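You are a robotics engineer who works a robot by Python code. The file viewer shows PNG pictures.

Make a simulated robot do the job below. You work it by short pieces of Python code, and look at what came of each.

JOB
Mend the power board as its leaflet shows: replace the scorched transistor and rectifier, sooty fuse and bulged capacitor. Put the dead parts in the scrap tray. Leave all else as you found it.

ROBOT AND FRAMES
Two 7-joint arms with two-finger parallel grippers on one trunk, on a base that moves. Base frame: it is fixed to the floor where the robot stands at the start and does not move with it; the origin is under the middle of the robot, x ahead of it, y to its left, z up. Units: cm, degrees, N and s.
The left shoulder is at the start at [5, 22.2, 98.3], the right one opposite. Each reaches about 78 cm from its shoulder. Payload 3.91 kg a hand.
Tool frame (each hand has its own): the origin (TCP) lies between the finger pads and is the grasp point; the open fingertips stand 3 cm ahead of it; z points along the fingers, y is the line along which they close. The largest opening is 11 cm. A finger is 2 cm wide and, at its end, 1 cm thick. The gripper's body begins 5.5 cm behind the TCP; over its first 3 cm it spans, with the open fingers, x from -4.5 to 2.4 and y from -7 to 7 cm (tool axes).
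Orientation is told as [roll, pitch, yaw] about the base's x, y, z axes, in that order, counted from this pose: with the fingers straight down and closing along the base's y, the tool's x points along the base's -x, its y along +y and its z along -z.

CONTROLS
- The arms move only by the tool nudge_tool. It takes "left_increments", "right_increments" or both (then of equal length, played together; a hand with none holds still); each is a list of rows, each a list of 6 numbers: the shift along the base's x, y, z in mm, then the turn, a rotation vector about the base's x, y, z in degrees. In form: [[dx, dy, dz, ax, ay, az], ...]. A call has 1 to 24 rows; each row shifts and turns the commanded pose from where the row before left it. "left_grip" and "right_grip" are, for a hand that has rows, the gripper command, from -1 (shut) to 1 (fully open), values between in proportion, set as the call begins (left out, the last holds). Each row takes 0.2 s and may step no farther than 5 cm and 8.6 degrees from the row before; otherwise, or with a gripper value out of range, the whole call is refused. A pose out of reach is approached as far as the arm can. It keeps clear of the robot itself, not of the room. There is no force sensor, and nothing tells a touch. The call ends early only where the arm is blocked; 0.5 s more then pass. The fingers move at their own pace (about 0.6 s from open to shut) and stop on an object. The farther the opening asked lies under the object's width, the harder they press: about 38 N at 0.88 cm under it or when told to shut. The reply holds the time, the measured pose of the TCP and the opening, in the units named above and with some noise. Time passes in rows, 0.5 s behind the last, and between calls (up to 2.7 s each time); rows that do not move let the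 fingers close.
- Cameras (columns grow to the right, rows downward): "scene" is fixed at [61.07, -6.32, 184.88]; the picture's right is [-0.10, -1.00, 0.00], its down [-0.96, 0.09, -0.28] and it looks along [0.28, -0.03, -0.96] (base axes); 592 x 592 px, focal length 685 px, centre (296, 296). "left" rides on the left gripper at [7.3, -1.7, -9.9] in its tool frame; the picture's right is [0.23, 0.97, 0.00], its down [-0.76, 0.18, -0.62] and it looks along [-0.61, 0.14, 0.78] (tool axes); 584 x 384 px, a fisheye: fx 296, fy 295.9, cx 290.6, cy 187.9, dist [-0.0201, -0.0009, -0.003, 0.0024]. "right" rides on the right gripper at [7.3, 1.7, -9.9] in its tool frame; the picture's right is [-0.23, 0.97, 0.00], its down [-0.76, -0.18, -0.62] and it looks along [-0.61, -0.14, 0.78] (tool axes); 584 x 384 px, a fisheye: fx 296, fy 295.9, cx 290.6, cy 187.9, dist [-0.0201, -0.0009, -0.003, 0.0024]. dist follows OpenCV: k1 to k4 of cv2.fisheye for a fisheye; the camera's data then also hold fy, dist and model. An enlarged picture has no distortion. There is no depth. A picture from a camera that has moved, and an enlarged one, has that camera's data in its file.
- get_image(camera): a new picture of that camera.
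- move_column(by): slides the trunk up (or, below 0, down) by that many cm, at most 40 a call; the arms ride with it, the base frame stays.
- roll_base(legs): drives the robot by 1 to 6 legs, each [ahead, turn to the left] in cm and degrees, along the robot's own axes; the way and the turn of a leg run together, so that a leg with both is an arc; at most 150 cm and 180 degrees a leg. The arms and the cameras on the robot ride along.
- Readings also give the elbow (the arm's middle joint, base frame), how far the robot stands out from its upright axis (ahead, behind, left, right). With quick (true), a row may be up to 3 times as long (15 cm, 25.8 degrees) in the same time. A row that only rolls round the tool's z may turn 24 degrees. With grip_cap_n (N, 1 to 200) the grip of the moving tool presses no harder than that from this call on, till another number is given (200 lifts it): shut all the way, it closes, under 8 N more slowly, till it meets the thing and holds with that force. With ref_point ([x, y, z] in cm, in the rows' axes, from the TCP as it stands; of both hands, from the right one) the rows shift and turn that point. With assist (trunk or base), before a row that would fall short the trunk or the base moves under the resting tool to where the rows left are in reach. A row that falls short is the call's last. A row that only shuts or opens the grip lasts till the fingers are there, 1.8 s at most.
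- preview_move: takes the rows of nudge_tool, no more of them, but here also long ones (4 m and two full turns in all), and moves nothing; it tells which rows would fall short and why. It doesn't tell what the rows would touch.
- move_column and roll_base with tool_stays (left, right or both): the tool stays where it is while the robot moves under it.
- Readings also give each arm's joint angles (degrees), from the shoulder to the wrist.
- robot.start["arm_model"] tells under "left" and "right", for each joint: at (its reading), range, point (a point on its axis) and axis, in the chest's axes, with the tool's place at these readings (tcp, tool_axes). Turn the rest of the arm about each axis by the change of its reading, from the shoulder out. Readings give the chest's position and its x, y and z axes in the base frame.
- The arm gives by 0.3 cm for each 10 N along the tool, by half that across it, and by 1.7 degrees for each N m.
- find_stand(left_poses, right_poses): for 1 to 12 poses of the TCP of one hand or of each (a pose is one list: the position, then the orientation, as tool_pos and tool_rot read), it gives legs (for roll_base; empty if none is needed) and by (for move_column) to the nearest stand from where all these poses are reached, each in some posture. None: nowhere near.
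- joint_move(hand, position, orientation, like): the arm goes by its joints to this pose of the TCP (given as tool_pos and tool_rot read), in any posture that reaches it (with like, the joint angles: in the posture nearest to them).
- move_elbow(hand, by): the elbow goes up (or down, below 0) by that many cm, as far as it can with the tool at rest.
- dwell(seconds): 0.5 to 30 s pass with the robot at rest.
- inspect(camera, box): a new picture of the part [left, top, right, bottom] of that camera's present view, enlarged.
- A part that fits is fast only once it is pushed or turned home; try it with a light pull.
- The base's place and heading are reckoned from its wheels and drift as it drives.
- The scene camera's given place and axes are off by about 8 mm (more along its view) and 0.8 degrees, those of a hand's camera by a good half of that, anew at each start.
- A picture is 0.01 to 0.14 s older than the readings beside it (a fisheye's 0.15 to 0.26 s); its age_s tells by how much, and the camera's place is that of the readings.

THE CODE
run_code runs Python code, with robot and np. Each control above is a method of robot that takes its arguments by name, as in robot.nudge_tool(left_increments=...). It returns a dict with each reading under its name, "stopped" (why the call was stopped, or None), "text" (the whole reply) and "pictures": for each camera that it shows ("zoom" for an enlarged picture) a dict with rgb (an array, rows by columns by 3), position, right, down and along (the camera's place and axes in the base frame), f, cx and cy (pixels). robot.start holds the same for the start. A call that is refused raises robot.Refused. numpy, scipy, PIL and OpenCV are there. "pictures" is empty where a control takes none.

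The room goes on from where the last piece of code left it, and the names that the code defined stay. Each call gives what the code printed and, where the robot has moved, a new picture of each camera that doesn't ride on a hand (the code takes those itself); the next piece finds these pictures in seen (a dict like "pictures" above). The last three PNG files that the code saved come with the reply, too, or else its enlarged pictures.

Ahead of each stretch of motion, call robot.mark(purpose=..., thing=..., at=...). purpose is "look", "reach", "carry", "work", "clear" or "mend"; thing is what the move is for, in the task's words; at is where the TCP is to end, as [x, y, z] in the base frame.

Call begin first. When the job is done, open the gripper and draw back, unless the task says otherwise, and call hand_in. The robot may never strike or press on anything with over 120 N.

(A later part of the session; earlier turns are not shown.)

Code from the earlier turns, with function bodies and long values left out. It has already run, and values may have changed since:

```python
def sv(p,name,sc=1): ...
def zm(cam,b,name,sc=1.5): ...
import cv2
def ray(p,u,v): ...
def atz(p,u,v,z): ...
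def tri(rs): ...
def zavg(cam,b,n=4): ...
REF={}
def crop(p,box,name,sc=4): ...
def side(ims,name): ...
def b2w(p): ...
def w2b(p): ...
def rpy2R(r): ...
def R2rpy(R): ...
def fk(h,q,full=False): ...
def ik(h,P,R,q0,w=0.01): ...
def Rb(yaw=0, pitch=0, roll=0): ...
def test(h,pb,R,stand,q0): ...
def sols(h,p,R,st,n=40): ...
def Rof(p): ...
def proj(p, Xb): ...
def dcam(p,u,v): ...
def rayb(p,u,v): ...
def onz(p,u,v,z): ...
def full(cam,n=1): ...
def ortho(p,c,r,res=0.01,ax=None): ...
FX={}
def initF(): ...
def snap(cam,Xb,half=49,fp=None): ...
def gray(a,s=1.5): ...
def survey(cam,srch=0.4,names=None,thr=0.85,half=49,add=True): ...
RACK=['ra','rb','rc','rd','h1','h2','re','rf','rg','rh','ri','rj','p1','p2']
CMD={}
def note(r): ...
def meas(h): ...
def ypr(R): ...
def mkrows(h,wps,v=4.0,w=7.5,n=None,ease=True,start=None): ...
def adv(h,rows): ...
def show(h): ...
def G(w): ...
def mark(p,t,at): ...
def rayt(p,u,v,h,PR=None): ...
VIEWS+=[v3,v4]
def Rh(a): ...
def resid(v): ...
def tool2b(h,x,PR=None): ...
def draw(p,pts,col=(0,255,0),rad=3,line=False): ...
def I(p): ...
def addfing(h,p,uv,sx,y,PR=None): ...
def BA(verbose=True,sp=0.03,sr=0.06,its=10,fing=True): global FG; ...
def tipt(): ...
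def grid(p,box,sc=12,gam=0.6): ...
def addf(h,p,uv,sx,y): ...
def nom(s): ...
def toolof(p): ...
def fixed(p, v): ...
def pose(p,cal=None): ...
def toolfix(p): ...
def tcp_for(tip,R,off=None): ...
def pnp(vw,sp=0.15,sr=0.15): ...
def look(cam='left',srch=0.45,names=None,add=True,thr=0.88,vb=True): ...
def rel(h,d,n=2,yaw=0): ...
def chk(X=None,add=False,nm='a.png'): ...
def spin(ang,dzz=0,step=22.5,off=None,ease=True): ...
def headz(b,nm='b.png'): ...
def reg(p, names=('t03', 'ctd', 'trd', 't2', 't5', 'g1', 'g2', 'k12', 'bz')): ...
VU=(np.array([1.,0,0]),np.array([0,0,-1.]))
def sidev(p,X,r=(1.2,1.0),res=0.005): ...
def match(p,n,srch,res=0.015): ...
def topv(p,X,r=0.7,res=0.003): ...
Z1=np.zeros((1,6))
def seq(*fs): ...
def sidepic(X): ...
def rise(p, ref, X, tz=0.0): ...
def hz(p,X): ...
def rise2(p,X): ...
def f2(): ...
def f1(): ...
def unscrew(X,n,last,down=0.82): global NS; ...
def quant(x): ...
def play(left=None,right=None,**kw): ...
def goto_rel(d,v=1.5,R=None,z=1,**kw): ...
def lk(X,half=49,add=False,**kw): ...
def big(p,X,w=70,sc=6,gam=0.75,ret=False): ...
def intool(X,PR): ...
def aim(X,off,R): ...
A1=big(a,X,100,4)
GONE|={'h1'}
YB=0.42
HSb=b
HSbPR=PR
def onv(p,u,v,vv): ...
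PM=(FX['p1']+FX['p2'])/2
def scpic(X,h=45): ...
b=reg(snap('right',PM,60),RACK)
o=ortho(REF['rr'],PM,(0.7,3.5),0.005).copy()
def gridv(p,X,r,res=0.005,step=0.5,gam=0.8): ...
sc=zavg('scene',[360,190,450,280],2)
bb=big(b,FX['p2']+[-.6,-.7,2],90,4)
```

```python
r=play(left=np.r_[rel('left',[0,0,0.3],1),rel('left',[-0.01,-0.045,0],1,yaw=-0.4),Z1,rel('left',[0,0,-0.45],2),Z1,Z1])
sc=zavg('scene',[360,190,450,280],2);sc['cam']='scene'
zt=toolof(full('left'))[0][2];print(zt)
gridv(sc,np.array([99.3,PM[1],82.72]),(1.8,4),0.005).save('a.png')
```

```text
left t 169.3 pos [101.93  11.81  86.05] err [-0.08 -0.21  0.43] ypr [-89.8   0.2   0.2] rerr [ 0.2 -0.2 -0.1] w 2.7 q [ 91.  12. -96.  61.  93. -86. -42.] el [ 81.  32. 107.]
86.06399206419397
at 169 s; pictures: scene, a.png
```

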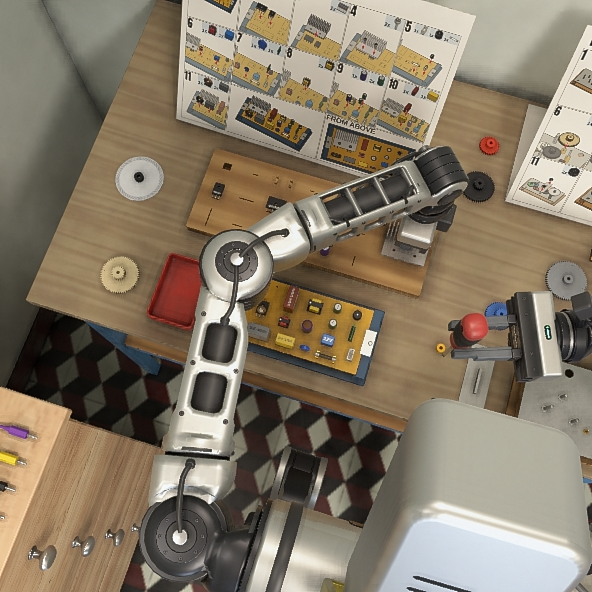

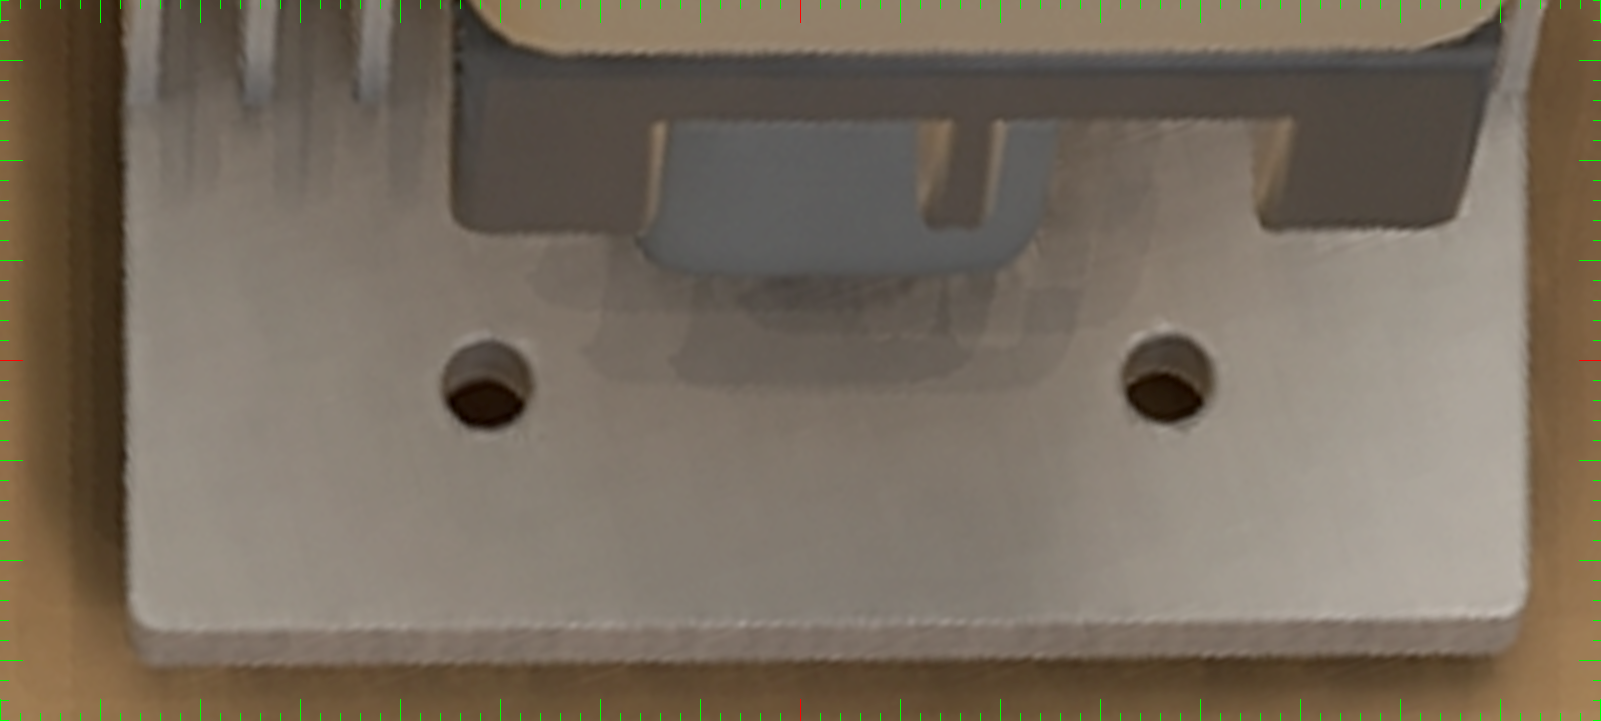

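```python
r=play(left=np.r_[rel('left',[0,0.15,0],3),Z1,Z1])
sc=zavg('scene',[360,190,450,280],2);sc['cam']='scene'
zt=toolof(full('left'))[0][2];print(zt)
gridv(sc,np.array([99.3,PM[1],82.72]),(1.8,4),0.005).save('a.png')
```

```text
left t 170.4 pos [102.11  12.03  85.86] err [ 0.09 -0.14  0.24] ypr [-89.7  -0.1   0.1] rerr [-0.1 -0.1  0. ] w 2.7 q [ 91.  13. -96.  62.  93. -85. -42.] el [ 81.  32. 107.]
85.70277338199
at 170 s; pictures: scene, a.png
```

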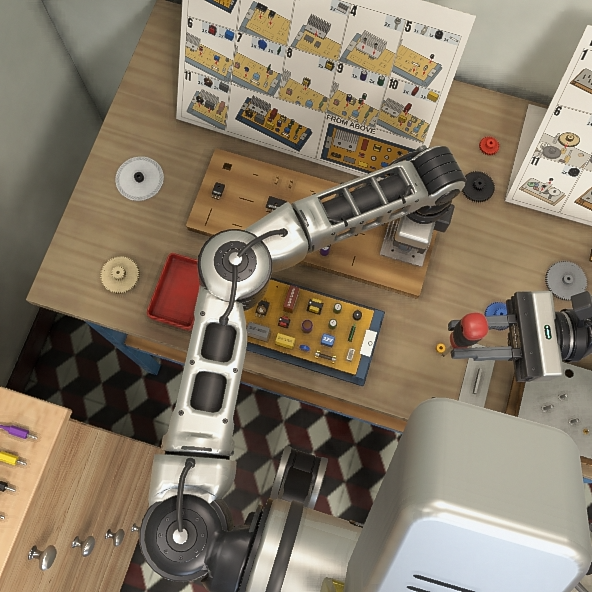

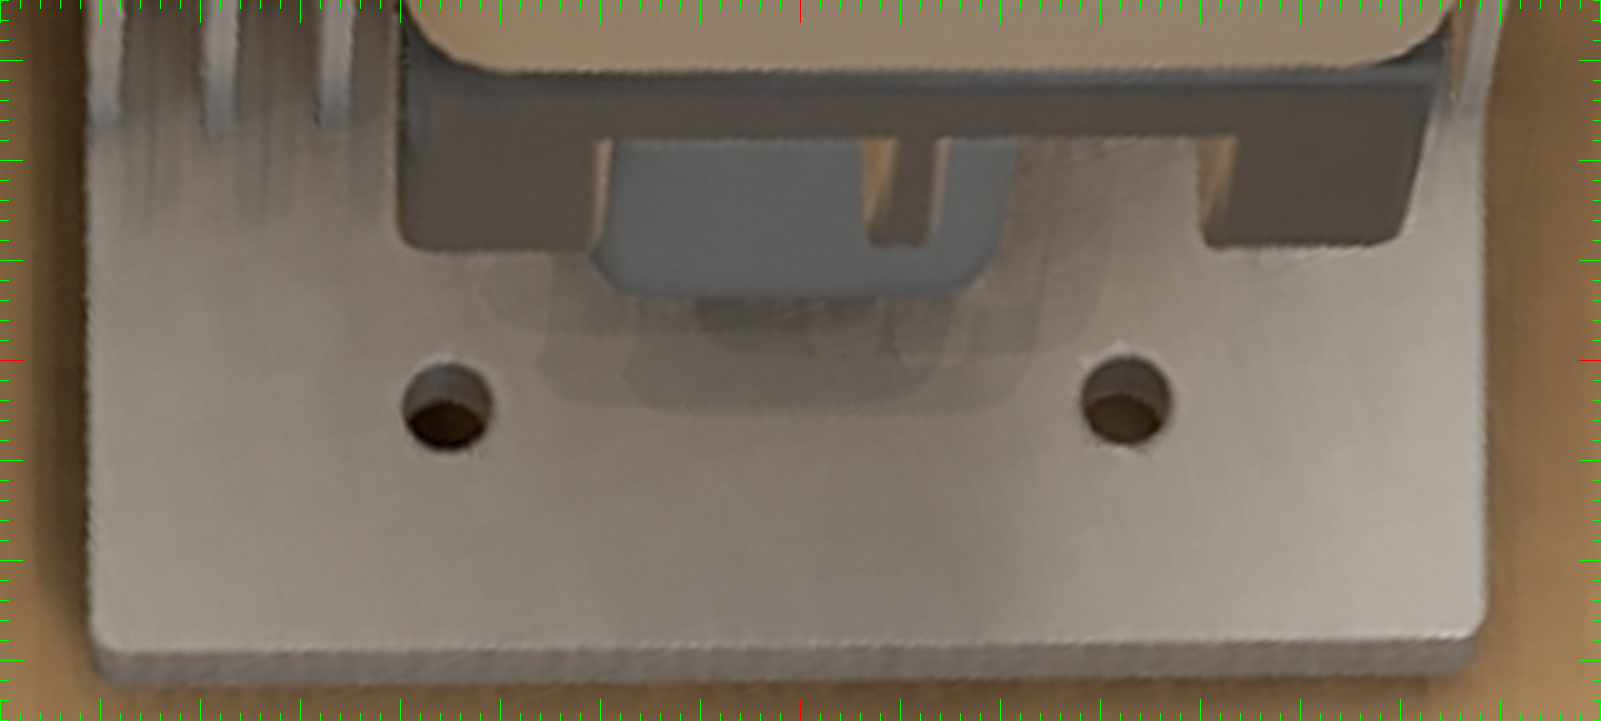

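```python
mark('carry','heat sink',CMD['left'][0]-[0,0,.3])
r=play(left=np.r_[rel('left',[0,-0.03,-0.3],2)])
HSrack=CMD['left']
mark('clear','heat sink',CMD['left'][0]+[0,0,3])
r=play(left=Z1,lg=G(4.0),quiet=True)
GONE|={'p1','p2'}
OFF=np.array([-0.2,-0.05,0.2]);R=Rb(YB)
T=np.array([83.65,30.3,88.6])-OFF;P0=CMD['left'][0]
mark('reach','scorched transistor',[83.65,30.3,85.7])
lr=mkrows('left',[(P0+[0,0,2.6],None),((94,21,91),Rb(-45)),(T+[1,-0.8,1.5],Rb(-4)),(T,R)],v=3.2,w=8)
r=play(left=lr[:3],quiet=True)
r=play(left=np.r_[lr[3:],Z1,Z1],lg=G(1.75))
vw,a,PR=lk([83.5,32,82.8],60,add=True)
Ta=a
b=reg(snap('right',[85,27,85],49))
side([I(a).resize((876,876)),I(b).resize((876,876))],'a.png')
```

```text
left t 171.0 pos [101.95  11.94  85.64] err [-0.07 -0.19  0.32] ypr [-89.7   0.    0. ] rerr [-0. -0.  0.] w 2.7 q [ 91.  13. -96.  61.  93. -85. -42.] el [ 81.  32. 107.]
left t 175.5 pos [83.74 30.43 88.57] err [-0.12  0.08  0.17] ypr [ 0.1 -0.2 -0.1] rerr [-0.1 -0.2 -0.3] w 1.73 q [ 98.  65. -98. 122.  93. -88.  56.] el [ 66.  53. 109.]
left n 8 maxres ('trd', 0.003) N [-0.07  0.01 -0.02 -0.04 -0.02 -0.04] tool [83.605 30.391 88.578] [ 0.16 -0.28 -0.05] vs cmd [-0.249  0.041  0.178]
at 176 s; pictures: scene, a.png
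```

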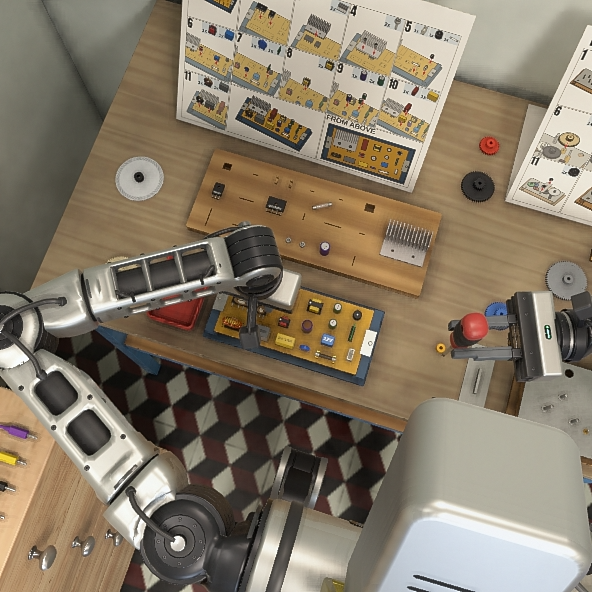

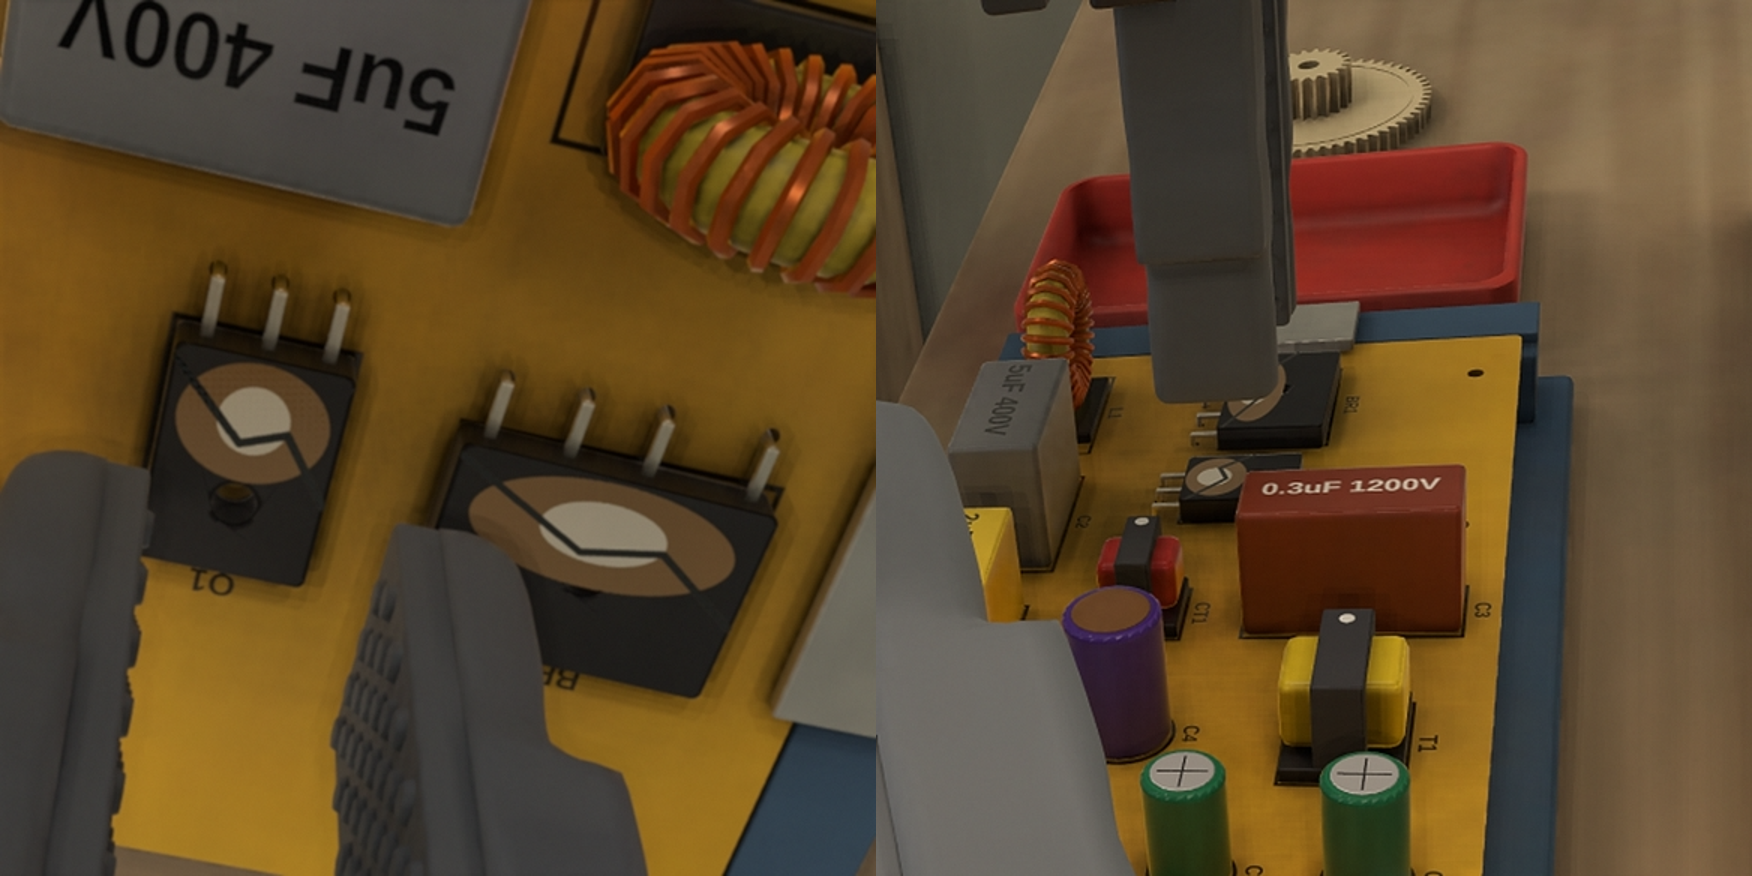

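```python
BA(sp=0.07,sr=0.07)
Ta=fixed(Ta,VIEWS[-1]);PR=toolfix(Ta);print(PR[0],ypr(PR[1]))
b=reg(b);Tb=b
ZB=[]
for n,l,rr in [('T top FR',(177,343),(1180,500)),('R top FR',(466,444),(1217,428)),('R top RL',(700,698),(1340,353))]:
    print(n,tri([rayb(Ta,l[0]/1.5,l[1]/1.5),rayb(b,(rr[0]-876)/1.5,rr[1]/1.5)]))
# board level: scan the label patches between left and right views
for c,rr in [((81.6,30.3),(.25,1.0)),((80.9,35.3),(.3,.6))]: pass
for nm,c,rr in [('L1 outline',(80.7,32.1),(.3,.4))]:
    pass
gridv(Ta,np.array([83.5,32.5,83.05]),(2.3,4),0.005,gam=0.6).save('a.png')
Tc=fixed(snap('left',[83,36,82.8],49),VIEWS[-1])
gridv(Tc,np.array([83.5,36,82.8]),(2.6,2),0.006,gam=0.7).save('b.png')
I(big(b,[84,33,82.8],110,4)).save('c.png')
```

```text
scene [ 0.252 -0.683 -0.022 -0.484  0.374 -0.568] +- [0.09 0.1  0.12 0.05 0.05 0.05]
left [ 0.244  0.229 -0.691  0.451 -0.013  0.085] +- [0.01 0.03 0.04 0.04 0.04 0.04]
right [-0.079 -0.092 -0.471  0.003  0.379  0.18 ] +- [0.02 0.03 0.05 0.06 0.06 0.05]
FG [0.963 0.117 3.019] rms [0.004 0.007 0.009 0.009 0.006 0.015 0.003 0.005 0.007 0.004 0.003 0.003 0.003 0.003 0.001] rmsN [0.071 0.063 0.091 0.056 0.034 0.063] rack [95.823 30.058 81.721] +- [0.027 0.024 0.05 ]
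[83.598 30.393 88.578] [ 0.156 -0.252 -0.05 ]
T top FR (array([82.753, 29.486, 83.051]), [0.006908077662052379, 0.00690807766206826])
R top FR (array([83.081, 32.152, 83.053]), [0.005602453459672461, 0.005602453459701865])
R top RL (array([85.124, 35.118, 82.999]), [0.013617758127006422, 0.013617758126999484])
at 176 s; pictures: a.png, b.png, c.png
```

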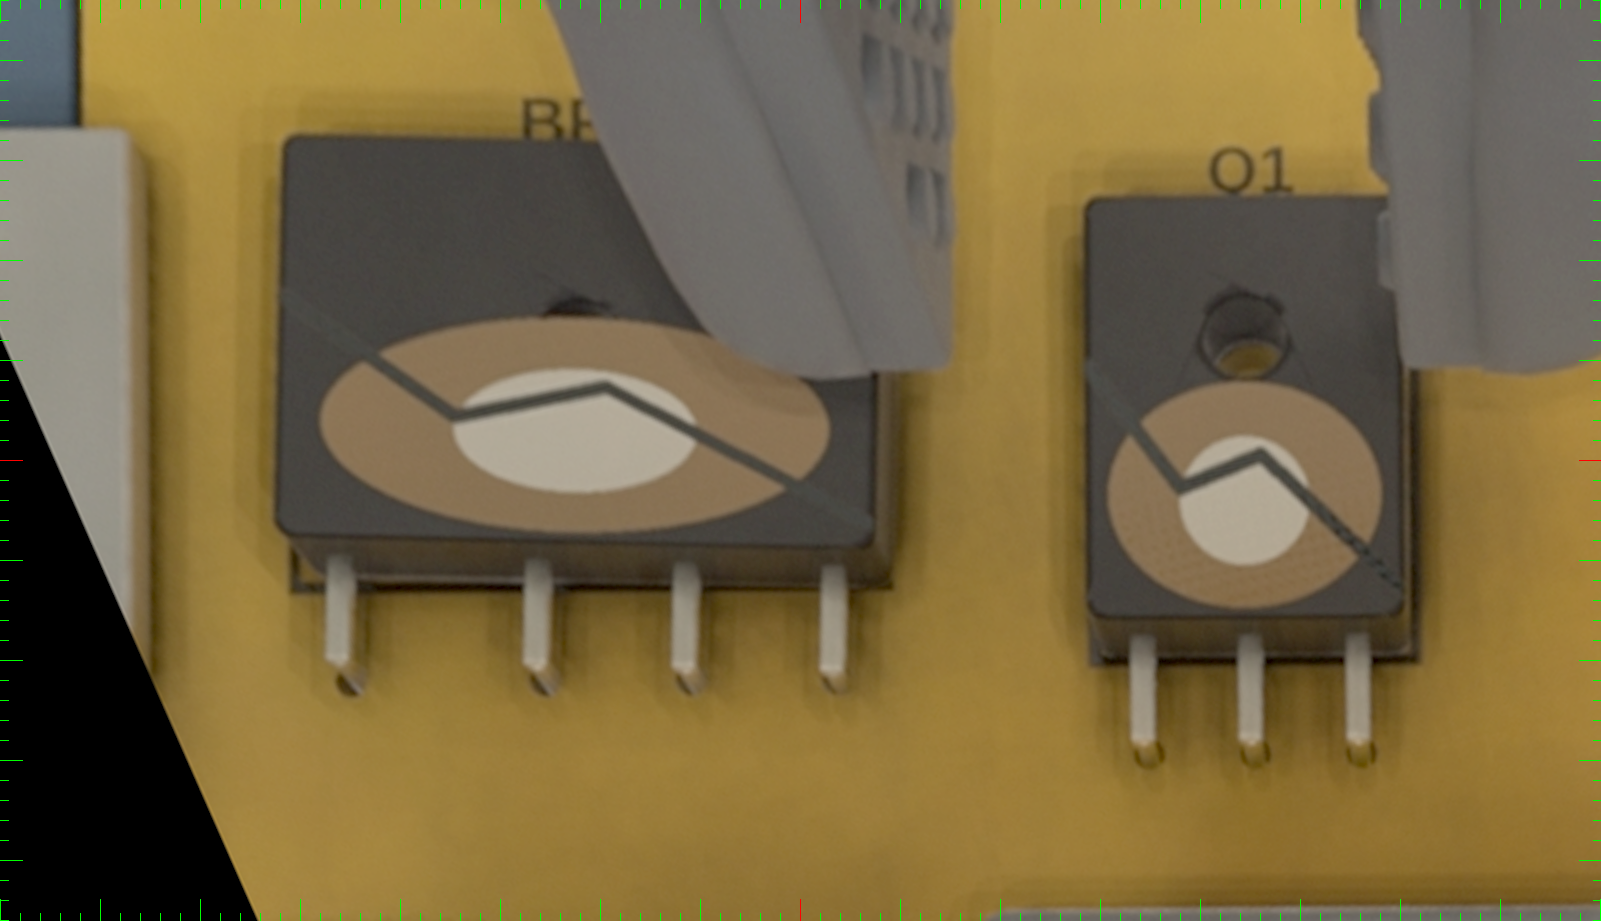

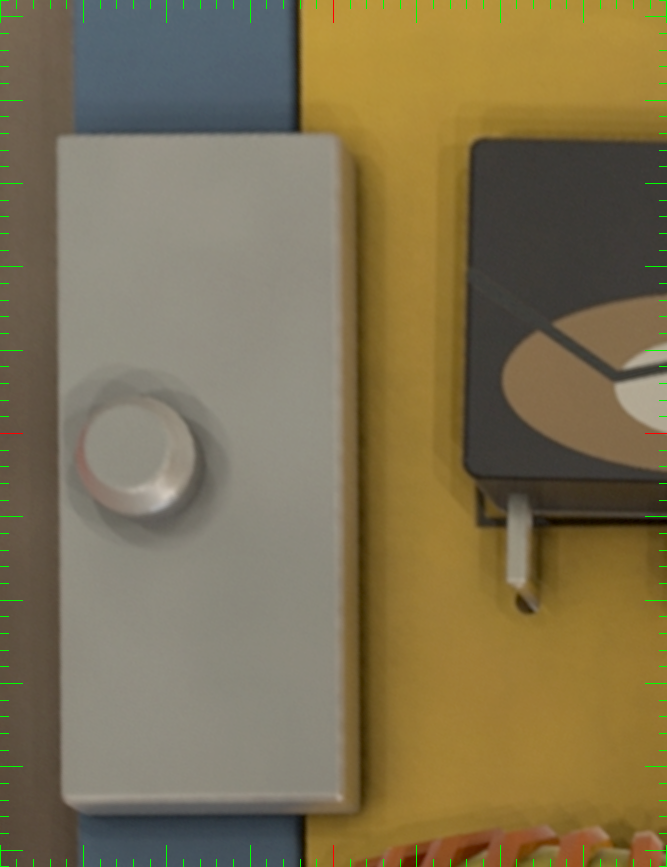

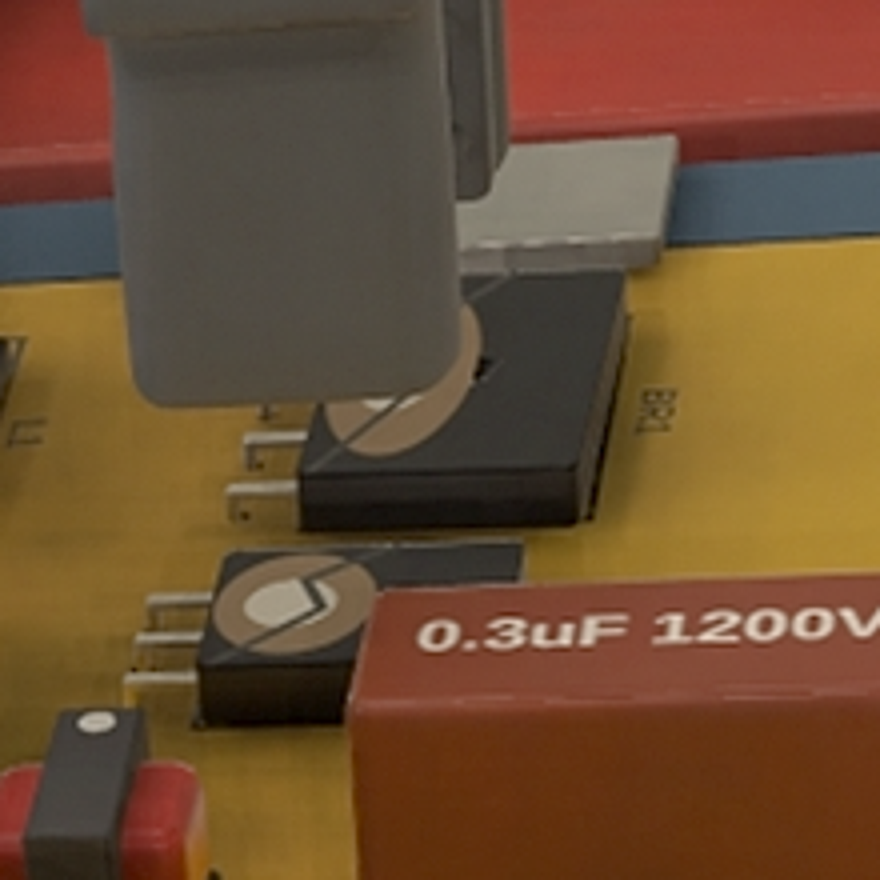

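```python
P=HSbPR[0];print(P)
o=ortho(HSb,np.array([P[0]+1.35+0.5,P[1]-1.0,P[2]-3+0.8]),(1.2,1.0),0.003,VU);o=(255*(o/255.)**0.7).astype(np.uint8)
h,w=o.shape[0]//2,o.shape[1]//2
for dx in (-.5,.5): cv2.line(o,(int(w+dx/.003),0),(int(w+dx/.003),o.shape[0]),(0,255,0),1)
for dzz in (.8,.5): cv2.line(o,(0,int(h+dzz/.003)),(o.shape[1],int(h+dzz/.003)),(0,255,0),1)
I(o).save('a.png')
```

```text
[87.009 31.87  91.626]
at 176 s; pictures: a.png
```

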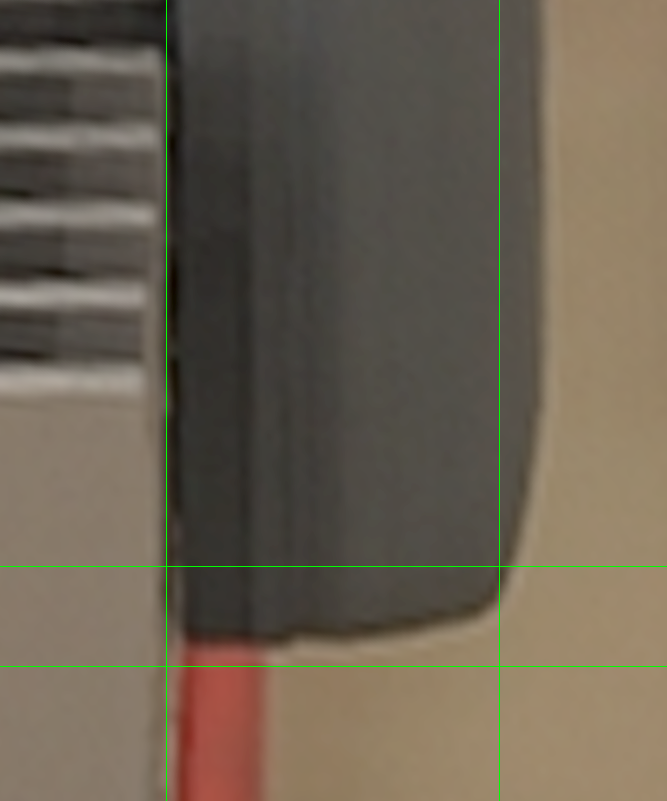

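```python
tgt=np.array([83.4,30.24,86.3])
r=goto_rel(tgt-PR[0],R=Rb(YB+0.15,0.1),v=1.2,z=2)
vw,a,PR=lk([83.5,31,82.8],49)
gridv(a,np.array([83.5,31,83.05]),(1.8,2.6),0.005,gam=0.6).save('a.png')
```

```text
left t 176.6 pos [83.47 30.22 86.35] err [-0.19  0.01  0.23] ypr [ 0.5  0.3 -0.2] rerr [-0.2  0.2 -0.1] w 1.73 q [  96.   64. -100.  122.   90.  -84.   57.] el [ 66.  53. 108.]
left n 9 maxres ('t03', 0.003) N [-0.03 -0.16 -0.05  0.02  0.03  0.03] tool [83.41  30.181 86.261] [ 0.44  0.28 -0.11] vs cmd [-0.246 -0.02   0.141]
at 177 s; pictures: scene, a.png
```

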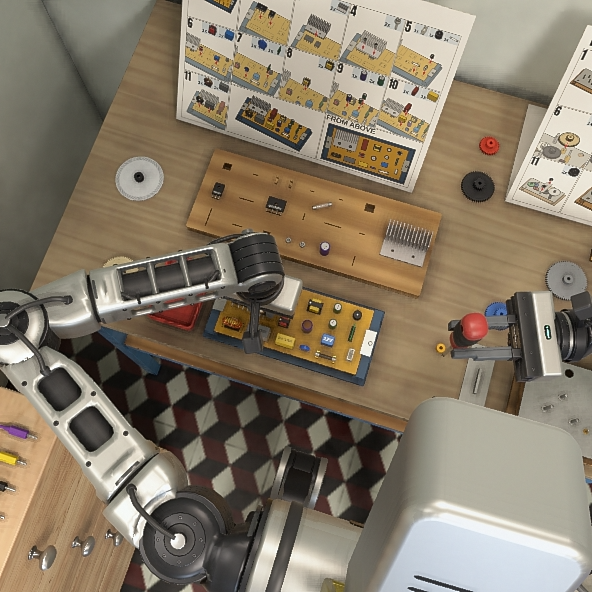

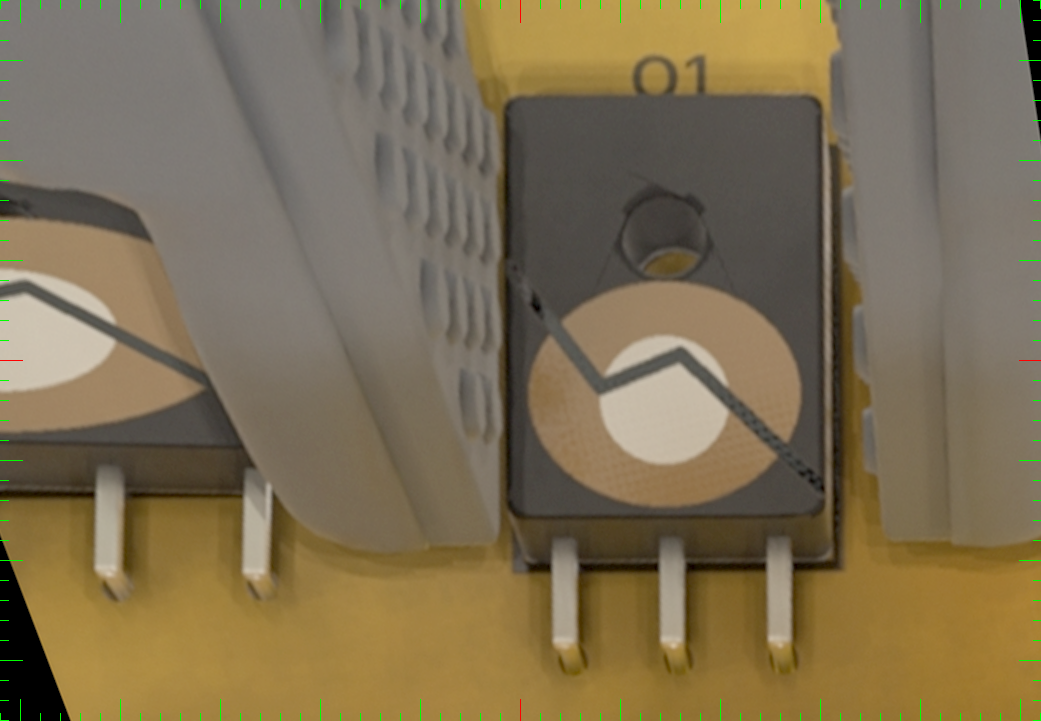

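```python
for Xo,sy in [((82.585,31.105,83.05),1),((82.60,29.18,83.05),-1)]:
    addf('left',a,proj(a,np.array(Xo))[0],1,sy*0.865)
addf('left',A1,(245,135),1,-0.41);addf('left',A1,(686,229),1,0.41)
r=play(left=np.r_[rel('left',[0,0.085,0],1),Z1,rel('left',[0,0,-0.55],2),Z1,Z1])
vw,a,PR=lk([83.5,31,82.8],49)
gridv(a,np.array([83.5,31,83.05]),(1.8,2.6),0.005,gam=0.6).save('a.png')
I(big(reg(snap('right',[85,27,85],49)),[83.5,29,82.8],80,4)).save('b.png')
```

```text
left t 177.9 pos [83.49 30.34 86.01] err [-0.16  0.06  0.44] ypr [ 0.5  0.2 -0.1] rerr [-0.1  0.1 -0.1] w 1.74 q [  95.   64. -100.  122.   89.  -84.   57.] el [ 66.  53. 108.]
left n 9 maxres ('t2', 0.004) N [ 0.03 -0.02  0.    0.03 -0.06  0.07] tool [83.49  30.197 86.032] [ 0.49  0.19 -0.07] vs cmd [-0.163 -0.089  0.462]
at 178 s; pictures: scene, a.png, b.png
```

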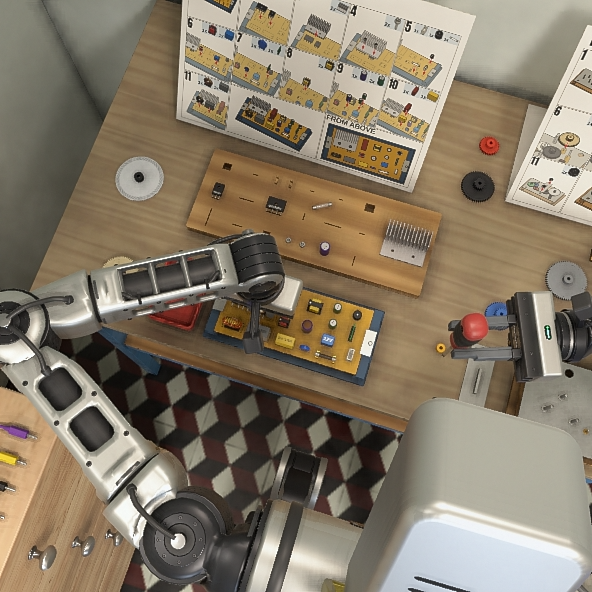

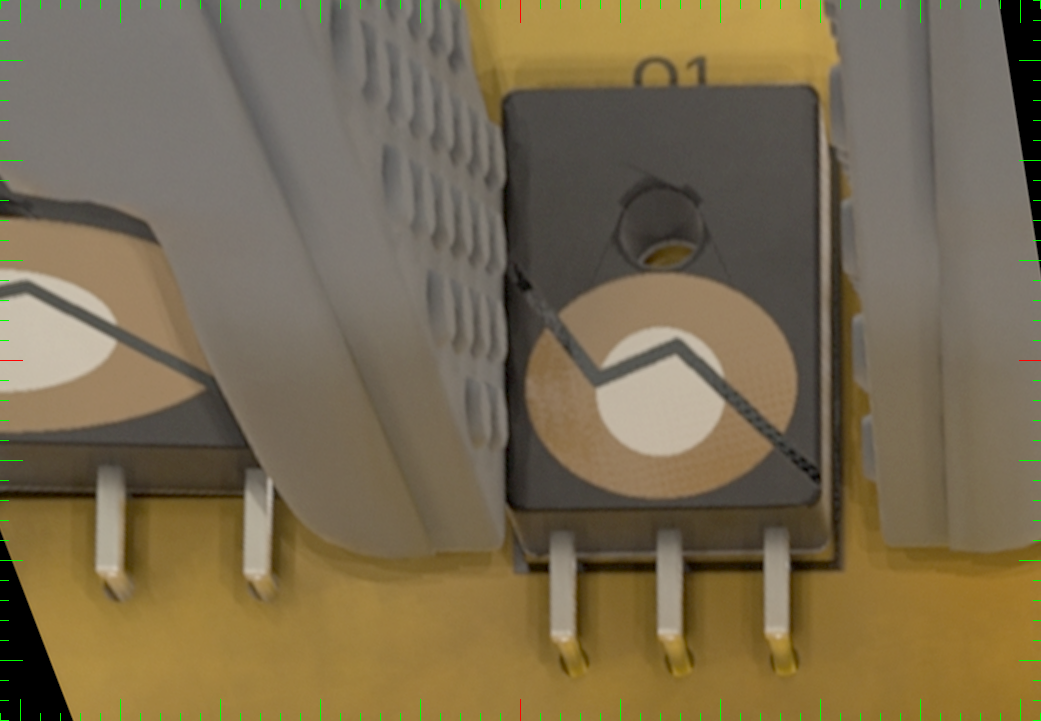

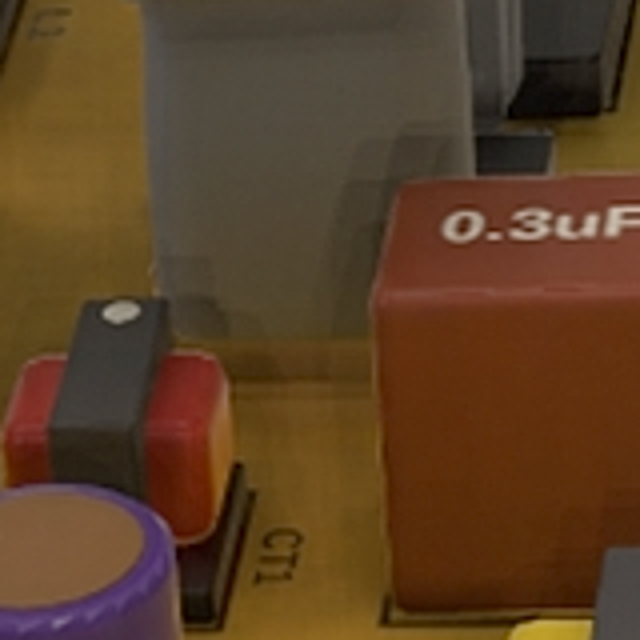

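```python
mark('mend','scorched transistor',[83.45,30.3,86.15])
r=play(left=np.r_[rel('left',[0,0,0.45],1),rel('left',[0,0.08,0],1),Z1,Z1])
vw,a,PR=lk([83.5,31,82.8],49)
gridv(a,np.array([83.5,31,83.05]),(1.8,2.6),0.005,gam=0.6).save('a.png')
```

```text
left t 178.8 pos [83.41 30.2  86.24] err [-0.24 -0.16  0.22] ypr [ 0.5  0.2 -0.1] rerr [-0.1  0.1 -0.1] w 1.75 q [  95.   64. -100.  122.   89.  -84.   57.] el [ 66.  53. 108.]
left n 9 maxres ('trd', 0.004) N [-0.06 -0.05 -0.06 -0.03  0.02  0.13] tool [83.518 30.205 86.148] [ 0.48  0.19 -0.02] vs cmd [-0.135 -0.158  0.128]
at 179 s; pictures: scene, a.png
```

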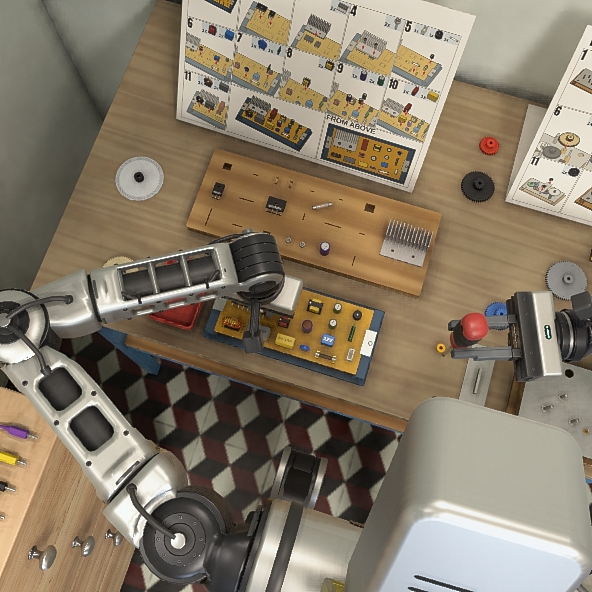

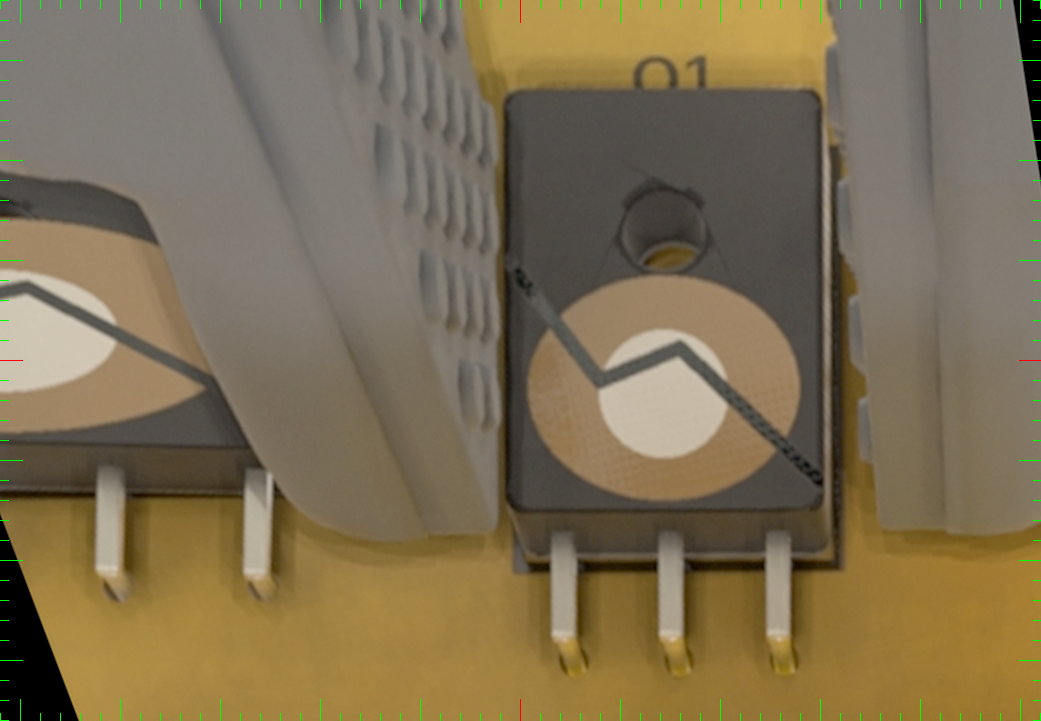

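```python
r=play(left=np.r_[rel('left',[0,0.13,0],1),Z1,Z1])
vw,a,PR=lk([83.5,31,82.8],49)
gridv(a,np.array([83.5,31,83.05]),(1.8,2.6),0.005,gam=0.6).save('a.png')
```

```text
left t 179.5 pos [83.63 30.24 86.21] err [-0.02 -0.25  0.19] ypr [ 0.5  0.2 -0.1] rerr [-0.1  0.1 -0.1] w 1.75 q [  95.   64. -100.  122.   89.  -84.   57.] el [ 66.  53. 108.]
left n 9 maxres ('trd', 0.002) N [ 0.11 -0.02 -0.01  0.04 -0.02  0.06] tool [83.487 30.302 86.174] [ 0.49  0.12 -0.  ] vs cmd [-0.165 -0.191  0.154]
at 180 s; pictures: scene, a.png
```

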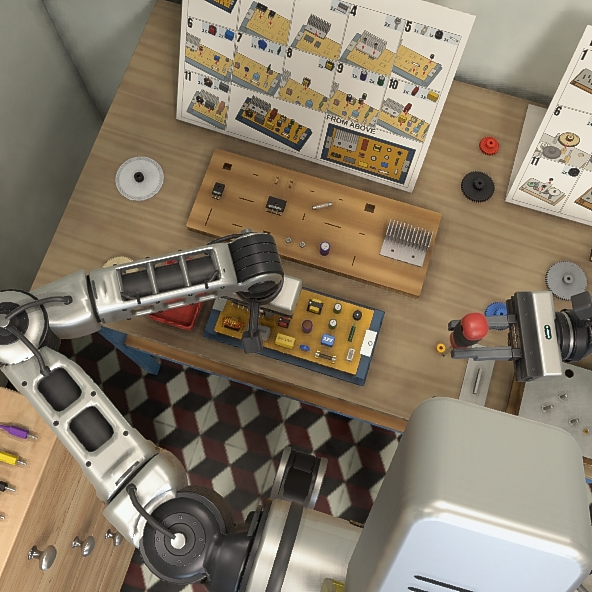

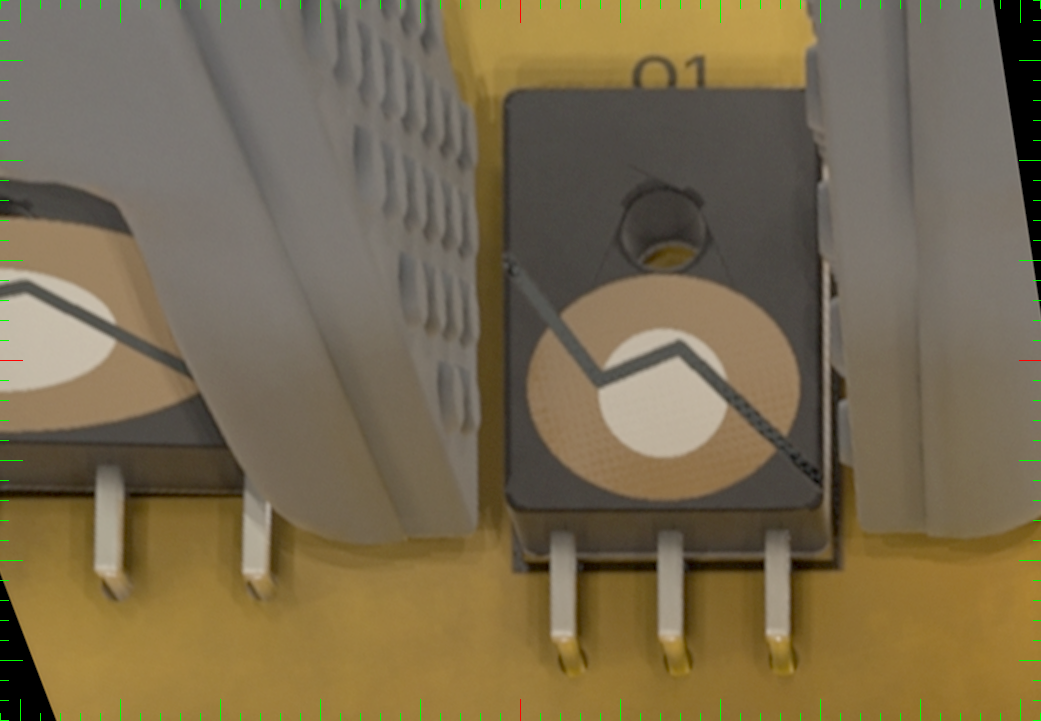

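```python
mark('reach','scorched transistor',[83.5,30.3,85.72])
r=play(left=np.r_[rel('left',[0,0,-0.45],2),Z1,Z1])
vw,a,PR=lk([83.5,31,82.8],49)
gridv(a,np.array([83.5,31,83.05]),(1.8,2.6),0.005,gam=0.6).save('a.png')
```

```text
left t 180.4 pos [83.53 30.22 86.09] err [-0.12 -0.27  0.52] ypr [0.5 0.1 0.1] rerr [ 0.1 -0.  -0.1] w 1.75 q [  95.   64. -100.  122.   89.  -84.   57.] el [ 66.  53. 108.]
left n 9 maxres ('trd', 0.004) N [ 0.08 -0.1  -0.13 -0.05  0.02  0.02] tool [83.586 30.324 86.039] [0.52 0.05 0.16] vs cmd [-0.066 -0.169  0.469]
at 180 s; pictures: scene, a.png
```

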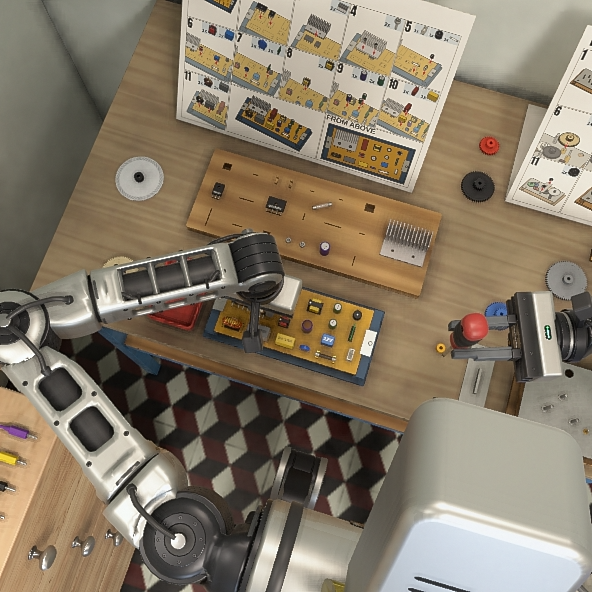

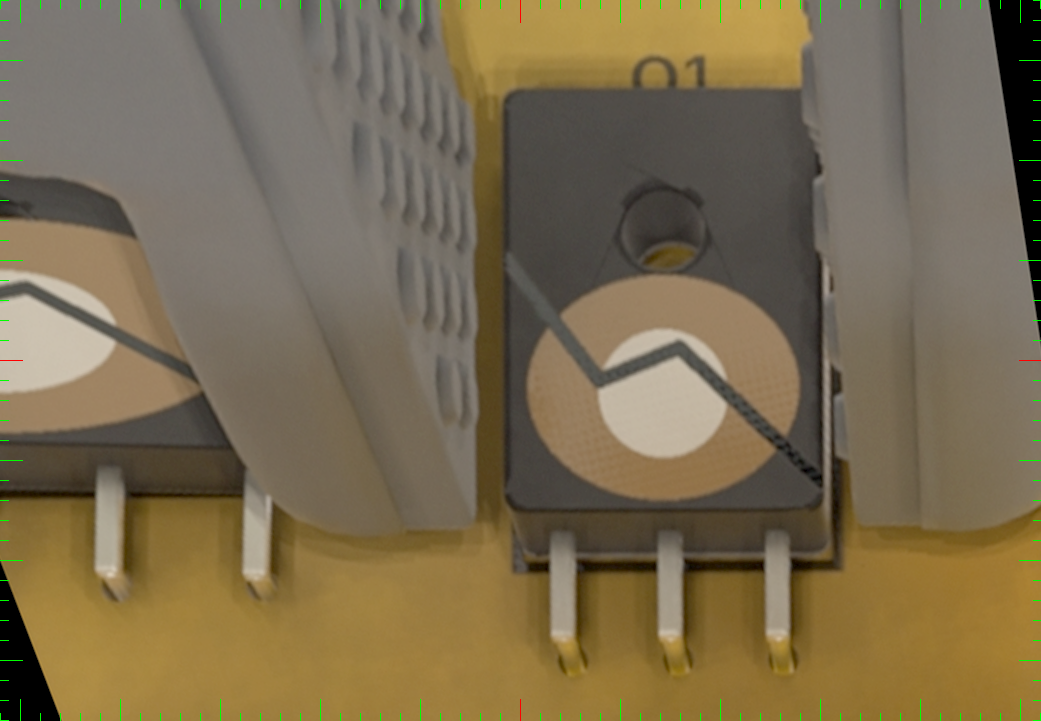

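```python
mark('mend','scorched transistor',[82.0,30.3,85.65])
r=play(left=np.r_[rel('left',[0,0,0.55],1),rel('left',[-1.62,-0.04,0],2),Z1,Z1])
vw,a,PR=lk([82.8,31,82.8],49)
gridv(a,np.array([82.8,31,83.05]),(2.2,2.6),0.005,gam=0.6).save('a.png')
b=reg(snap('right',[85,27,85],49));sidev(b,np.array([82,28.3,83.5]),(2,2.2),0.006).save('b.png')
```

```text
left t 181.5 pos [82.03 30.48 86.34] err [0.01 0.02 0.22] ypr [0.5 0.1 0. ] rerr [ 0.  -0.  -0.1] w 1.75 q [  95.   66. -100.  125.   89.  -85.   59.] el [ 65.  54. 108.]
left n 8 maxres ('ctd', 0.004) N [-0.05 -0.04 -0.04  0.06  0.    0.03] tool [81.942 30.356 86.238] [ 0.47  0.06 -0.03] vs cmd [-0.086 -0.099  0.118]
at 182 s; pictures: scene, a.png, b.png
```

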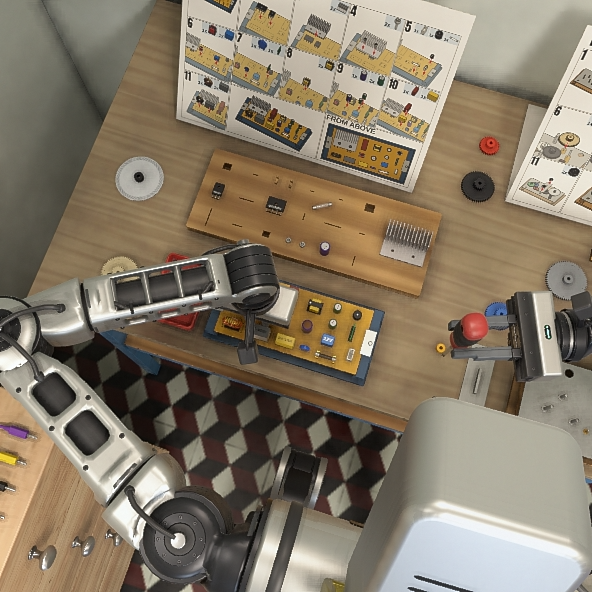

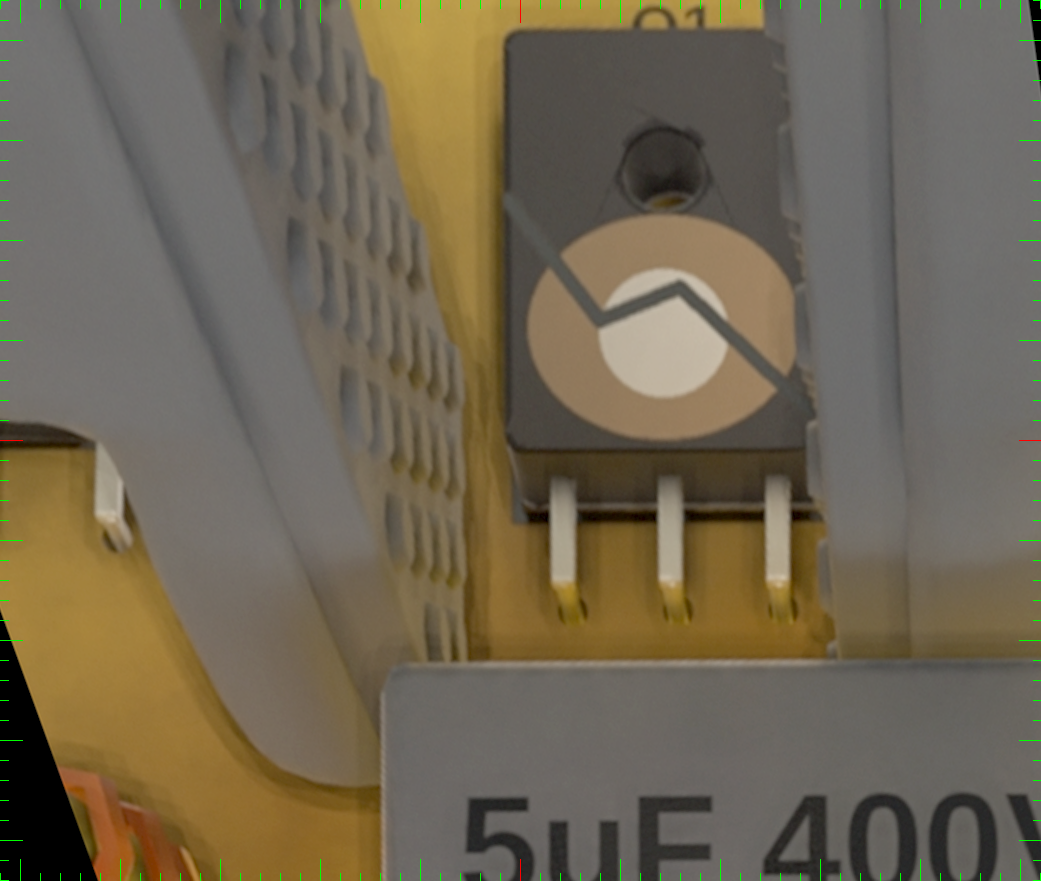

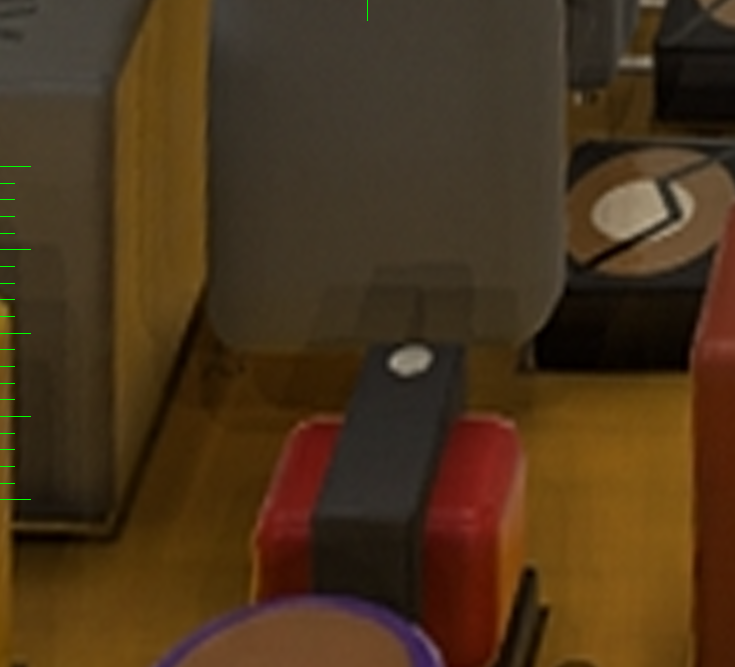

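```python
r=play(left=np.r_[rel('left',[0.16,-0.12,0],1),Z1,rel('left',[0,0,-0.58],2),Z1,Z1])
vw,a,PR=lk([82.8,31,82.8],49)
gridv(a,np.array([82.8,31,83.05]),(2.2,2.6),0.005,gam=0.6).save('a.png')
b=reg(snap('right',[85,27,85],49));sidev(b,np.array([82,28.3,83.5]),(2,2.2),0.006).save('b.png')
```

```text
left t 183.1 pos [82.19 30.32 86.15] err [-0.   -0.01  0.61] ypr [0.5 0.  0. ] rerr [ 0.  -0.1 -0.1] w 1.73 q [  95.   66. -100.  125.   88.  -84.   59.] el [ 65.  54. 108.]
left n 8 maxres ('ctd', 0.003) N [-0.03 -0.09 -0.04  0.04 -0.04  0.07] tool [82.072 30.214 86.011] [ 0.53 -0.09  0.16] vs cmd [-0.114 -0.123  0.471]
at 183 s; pictures: scene, a.png, b.png
```

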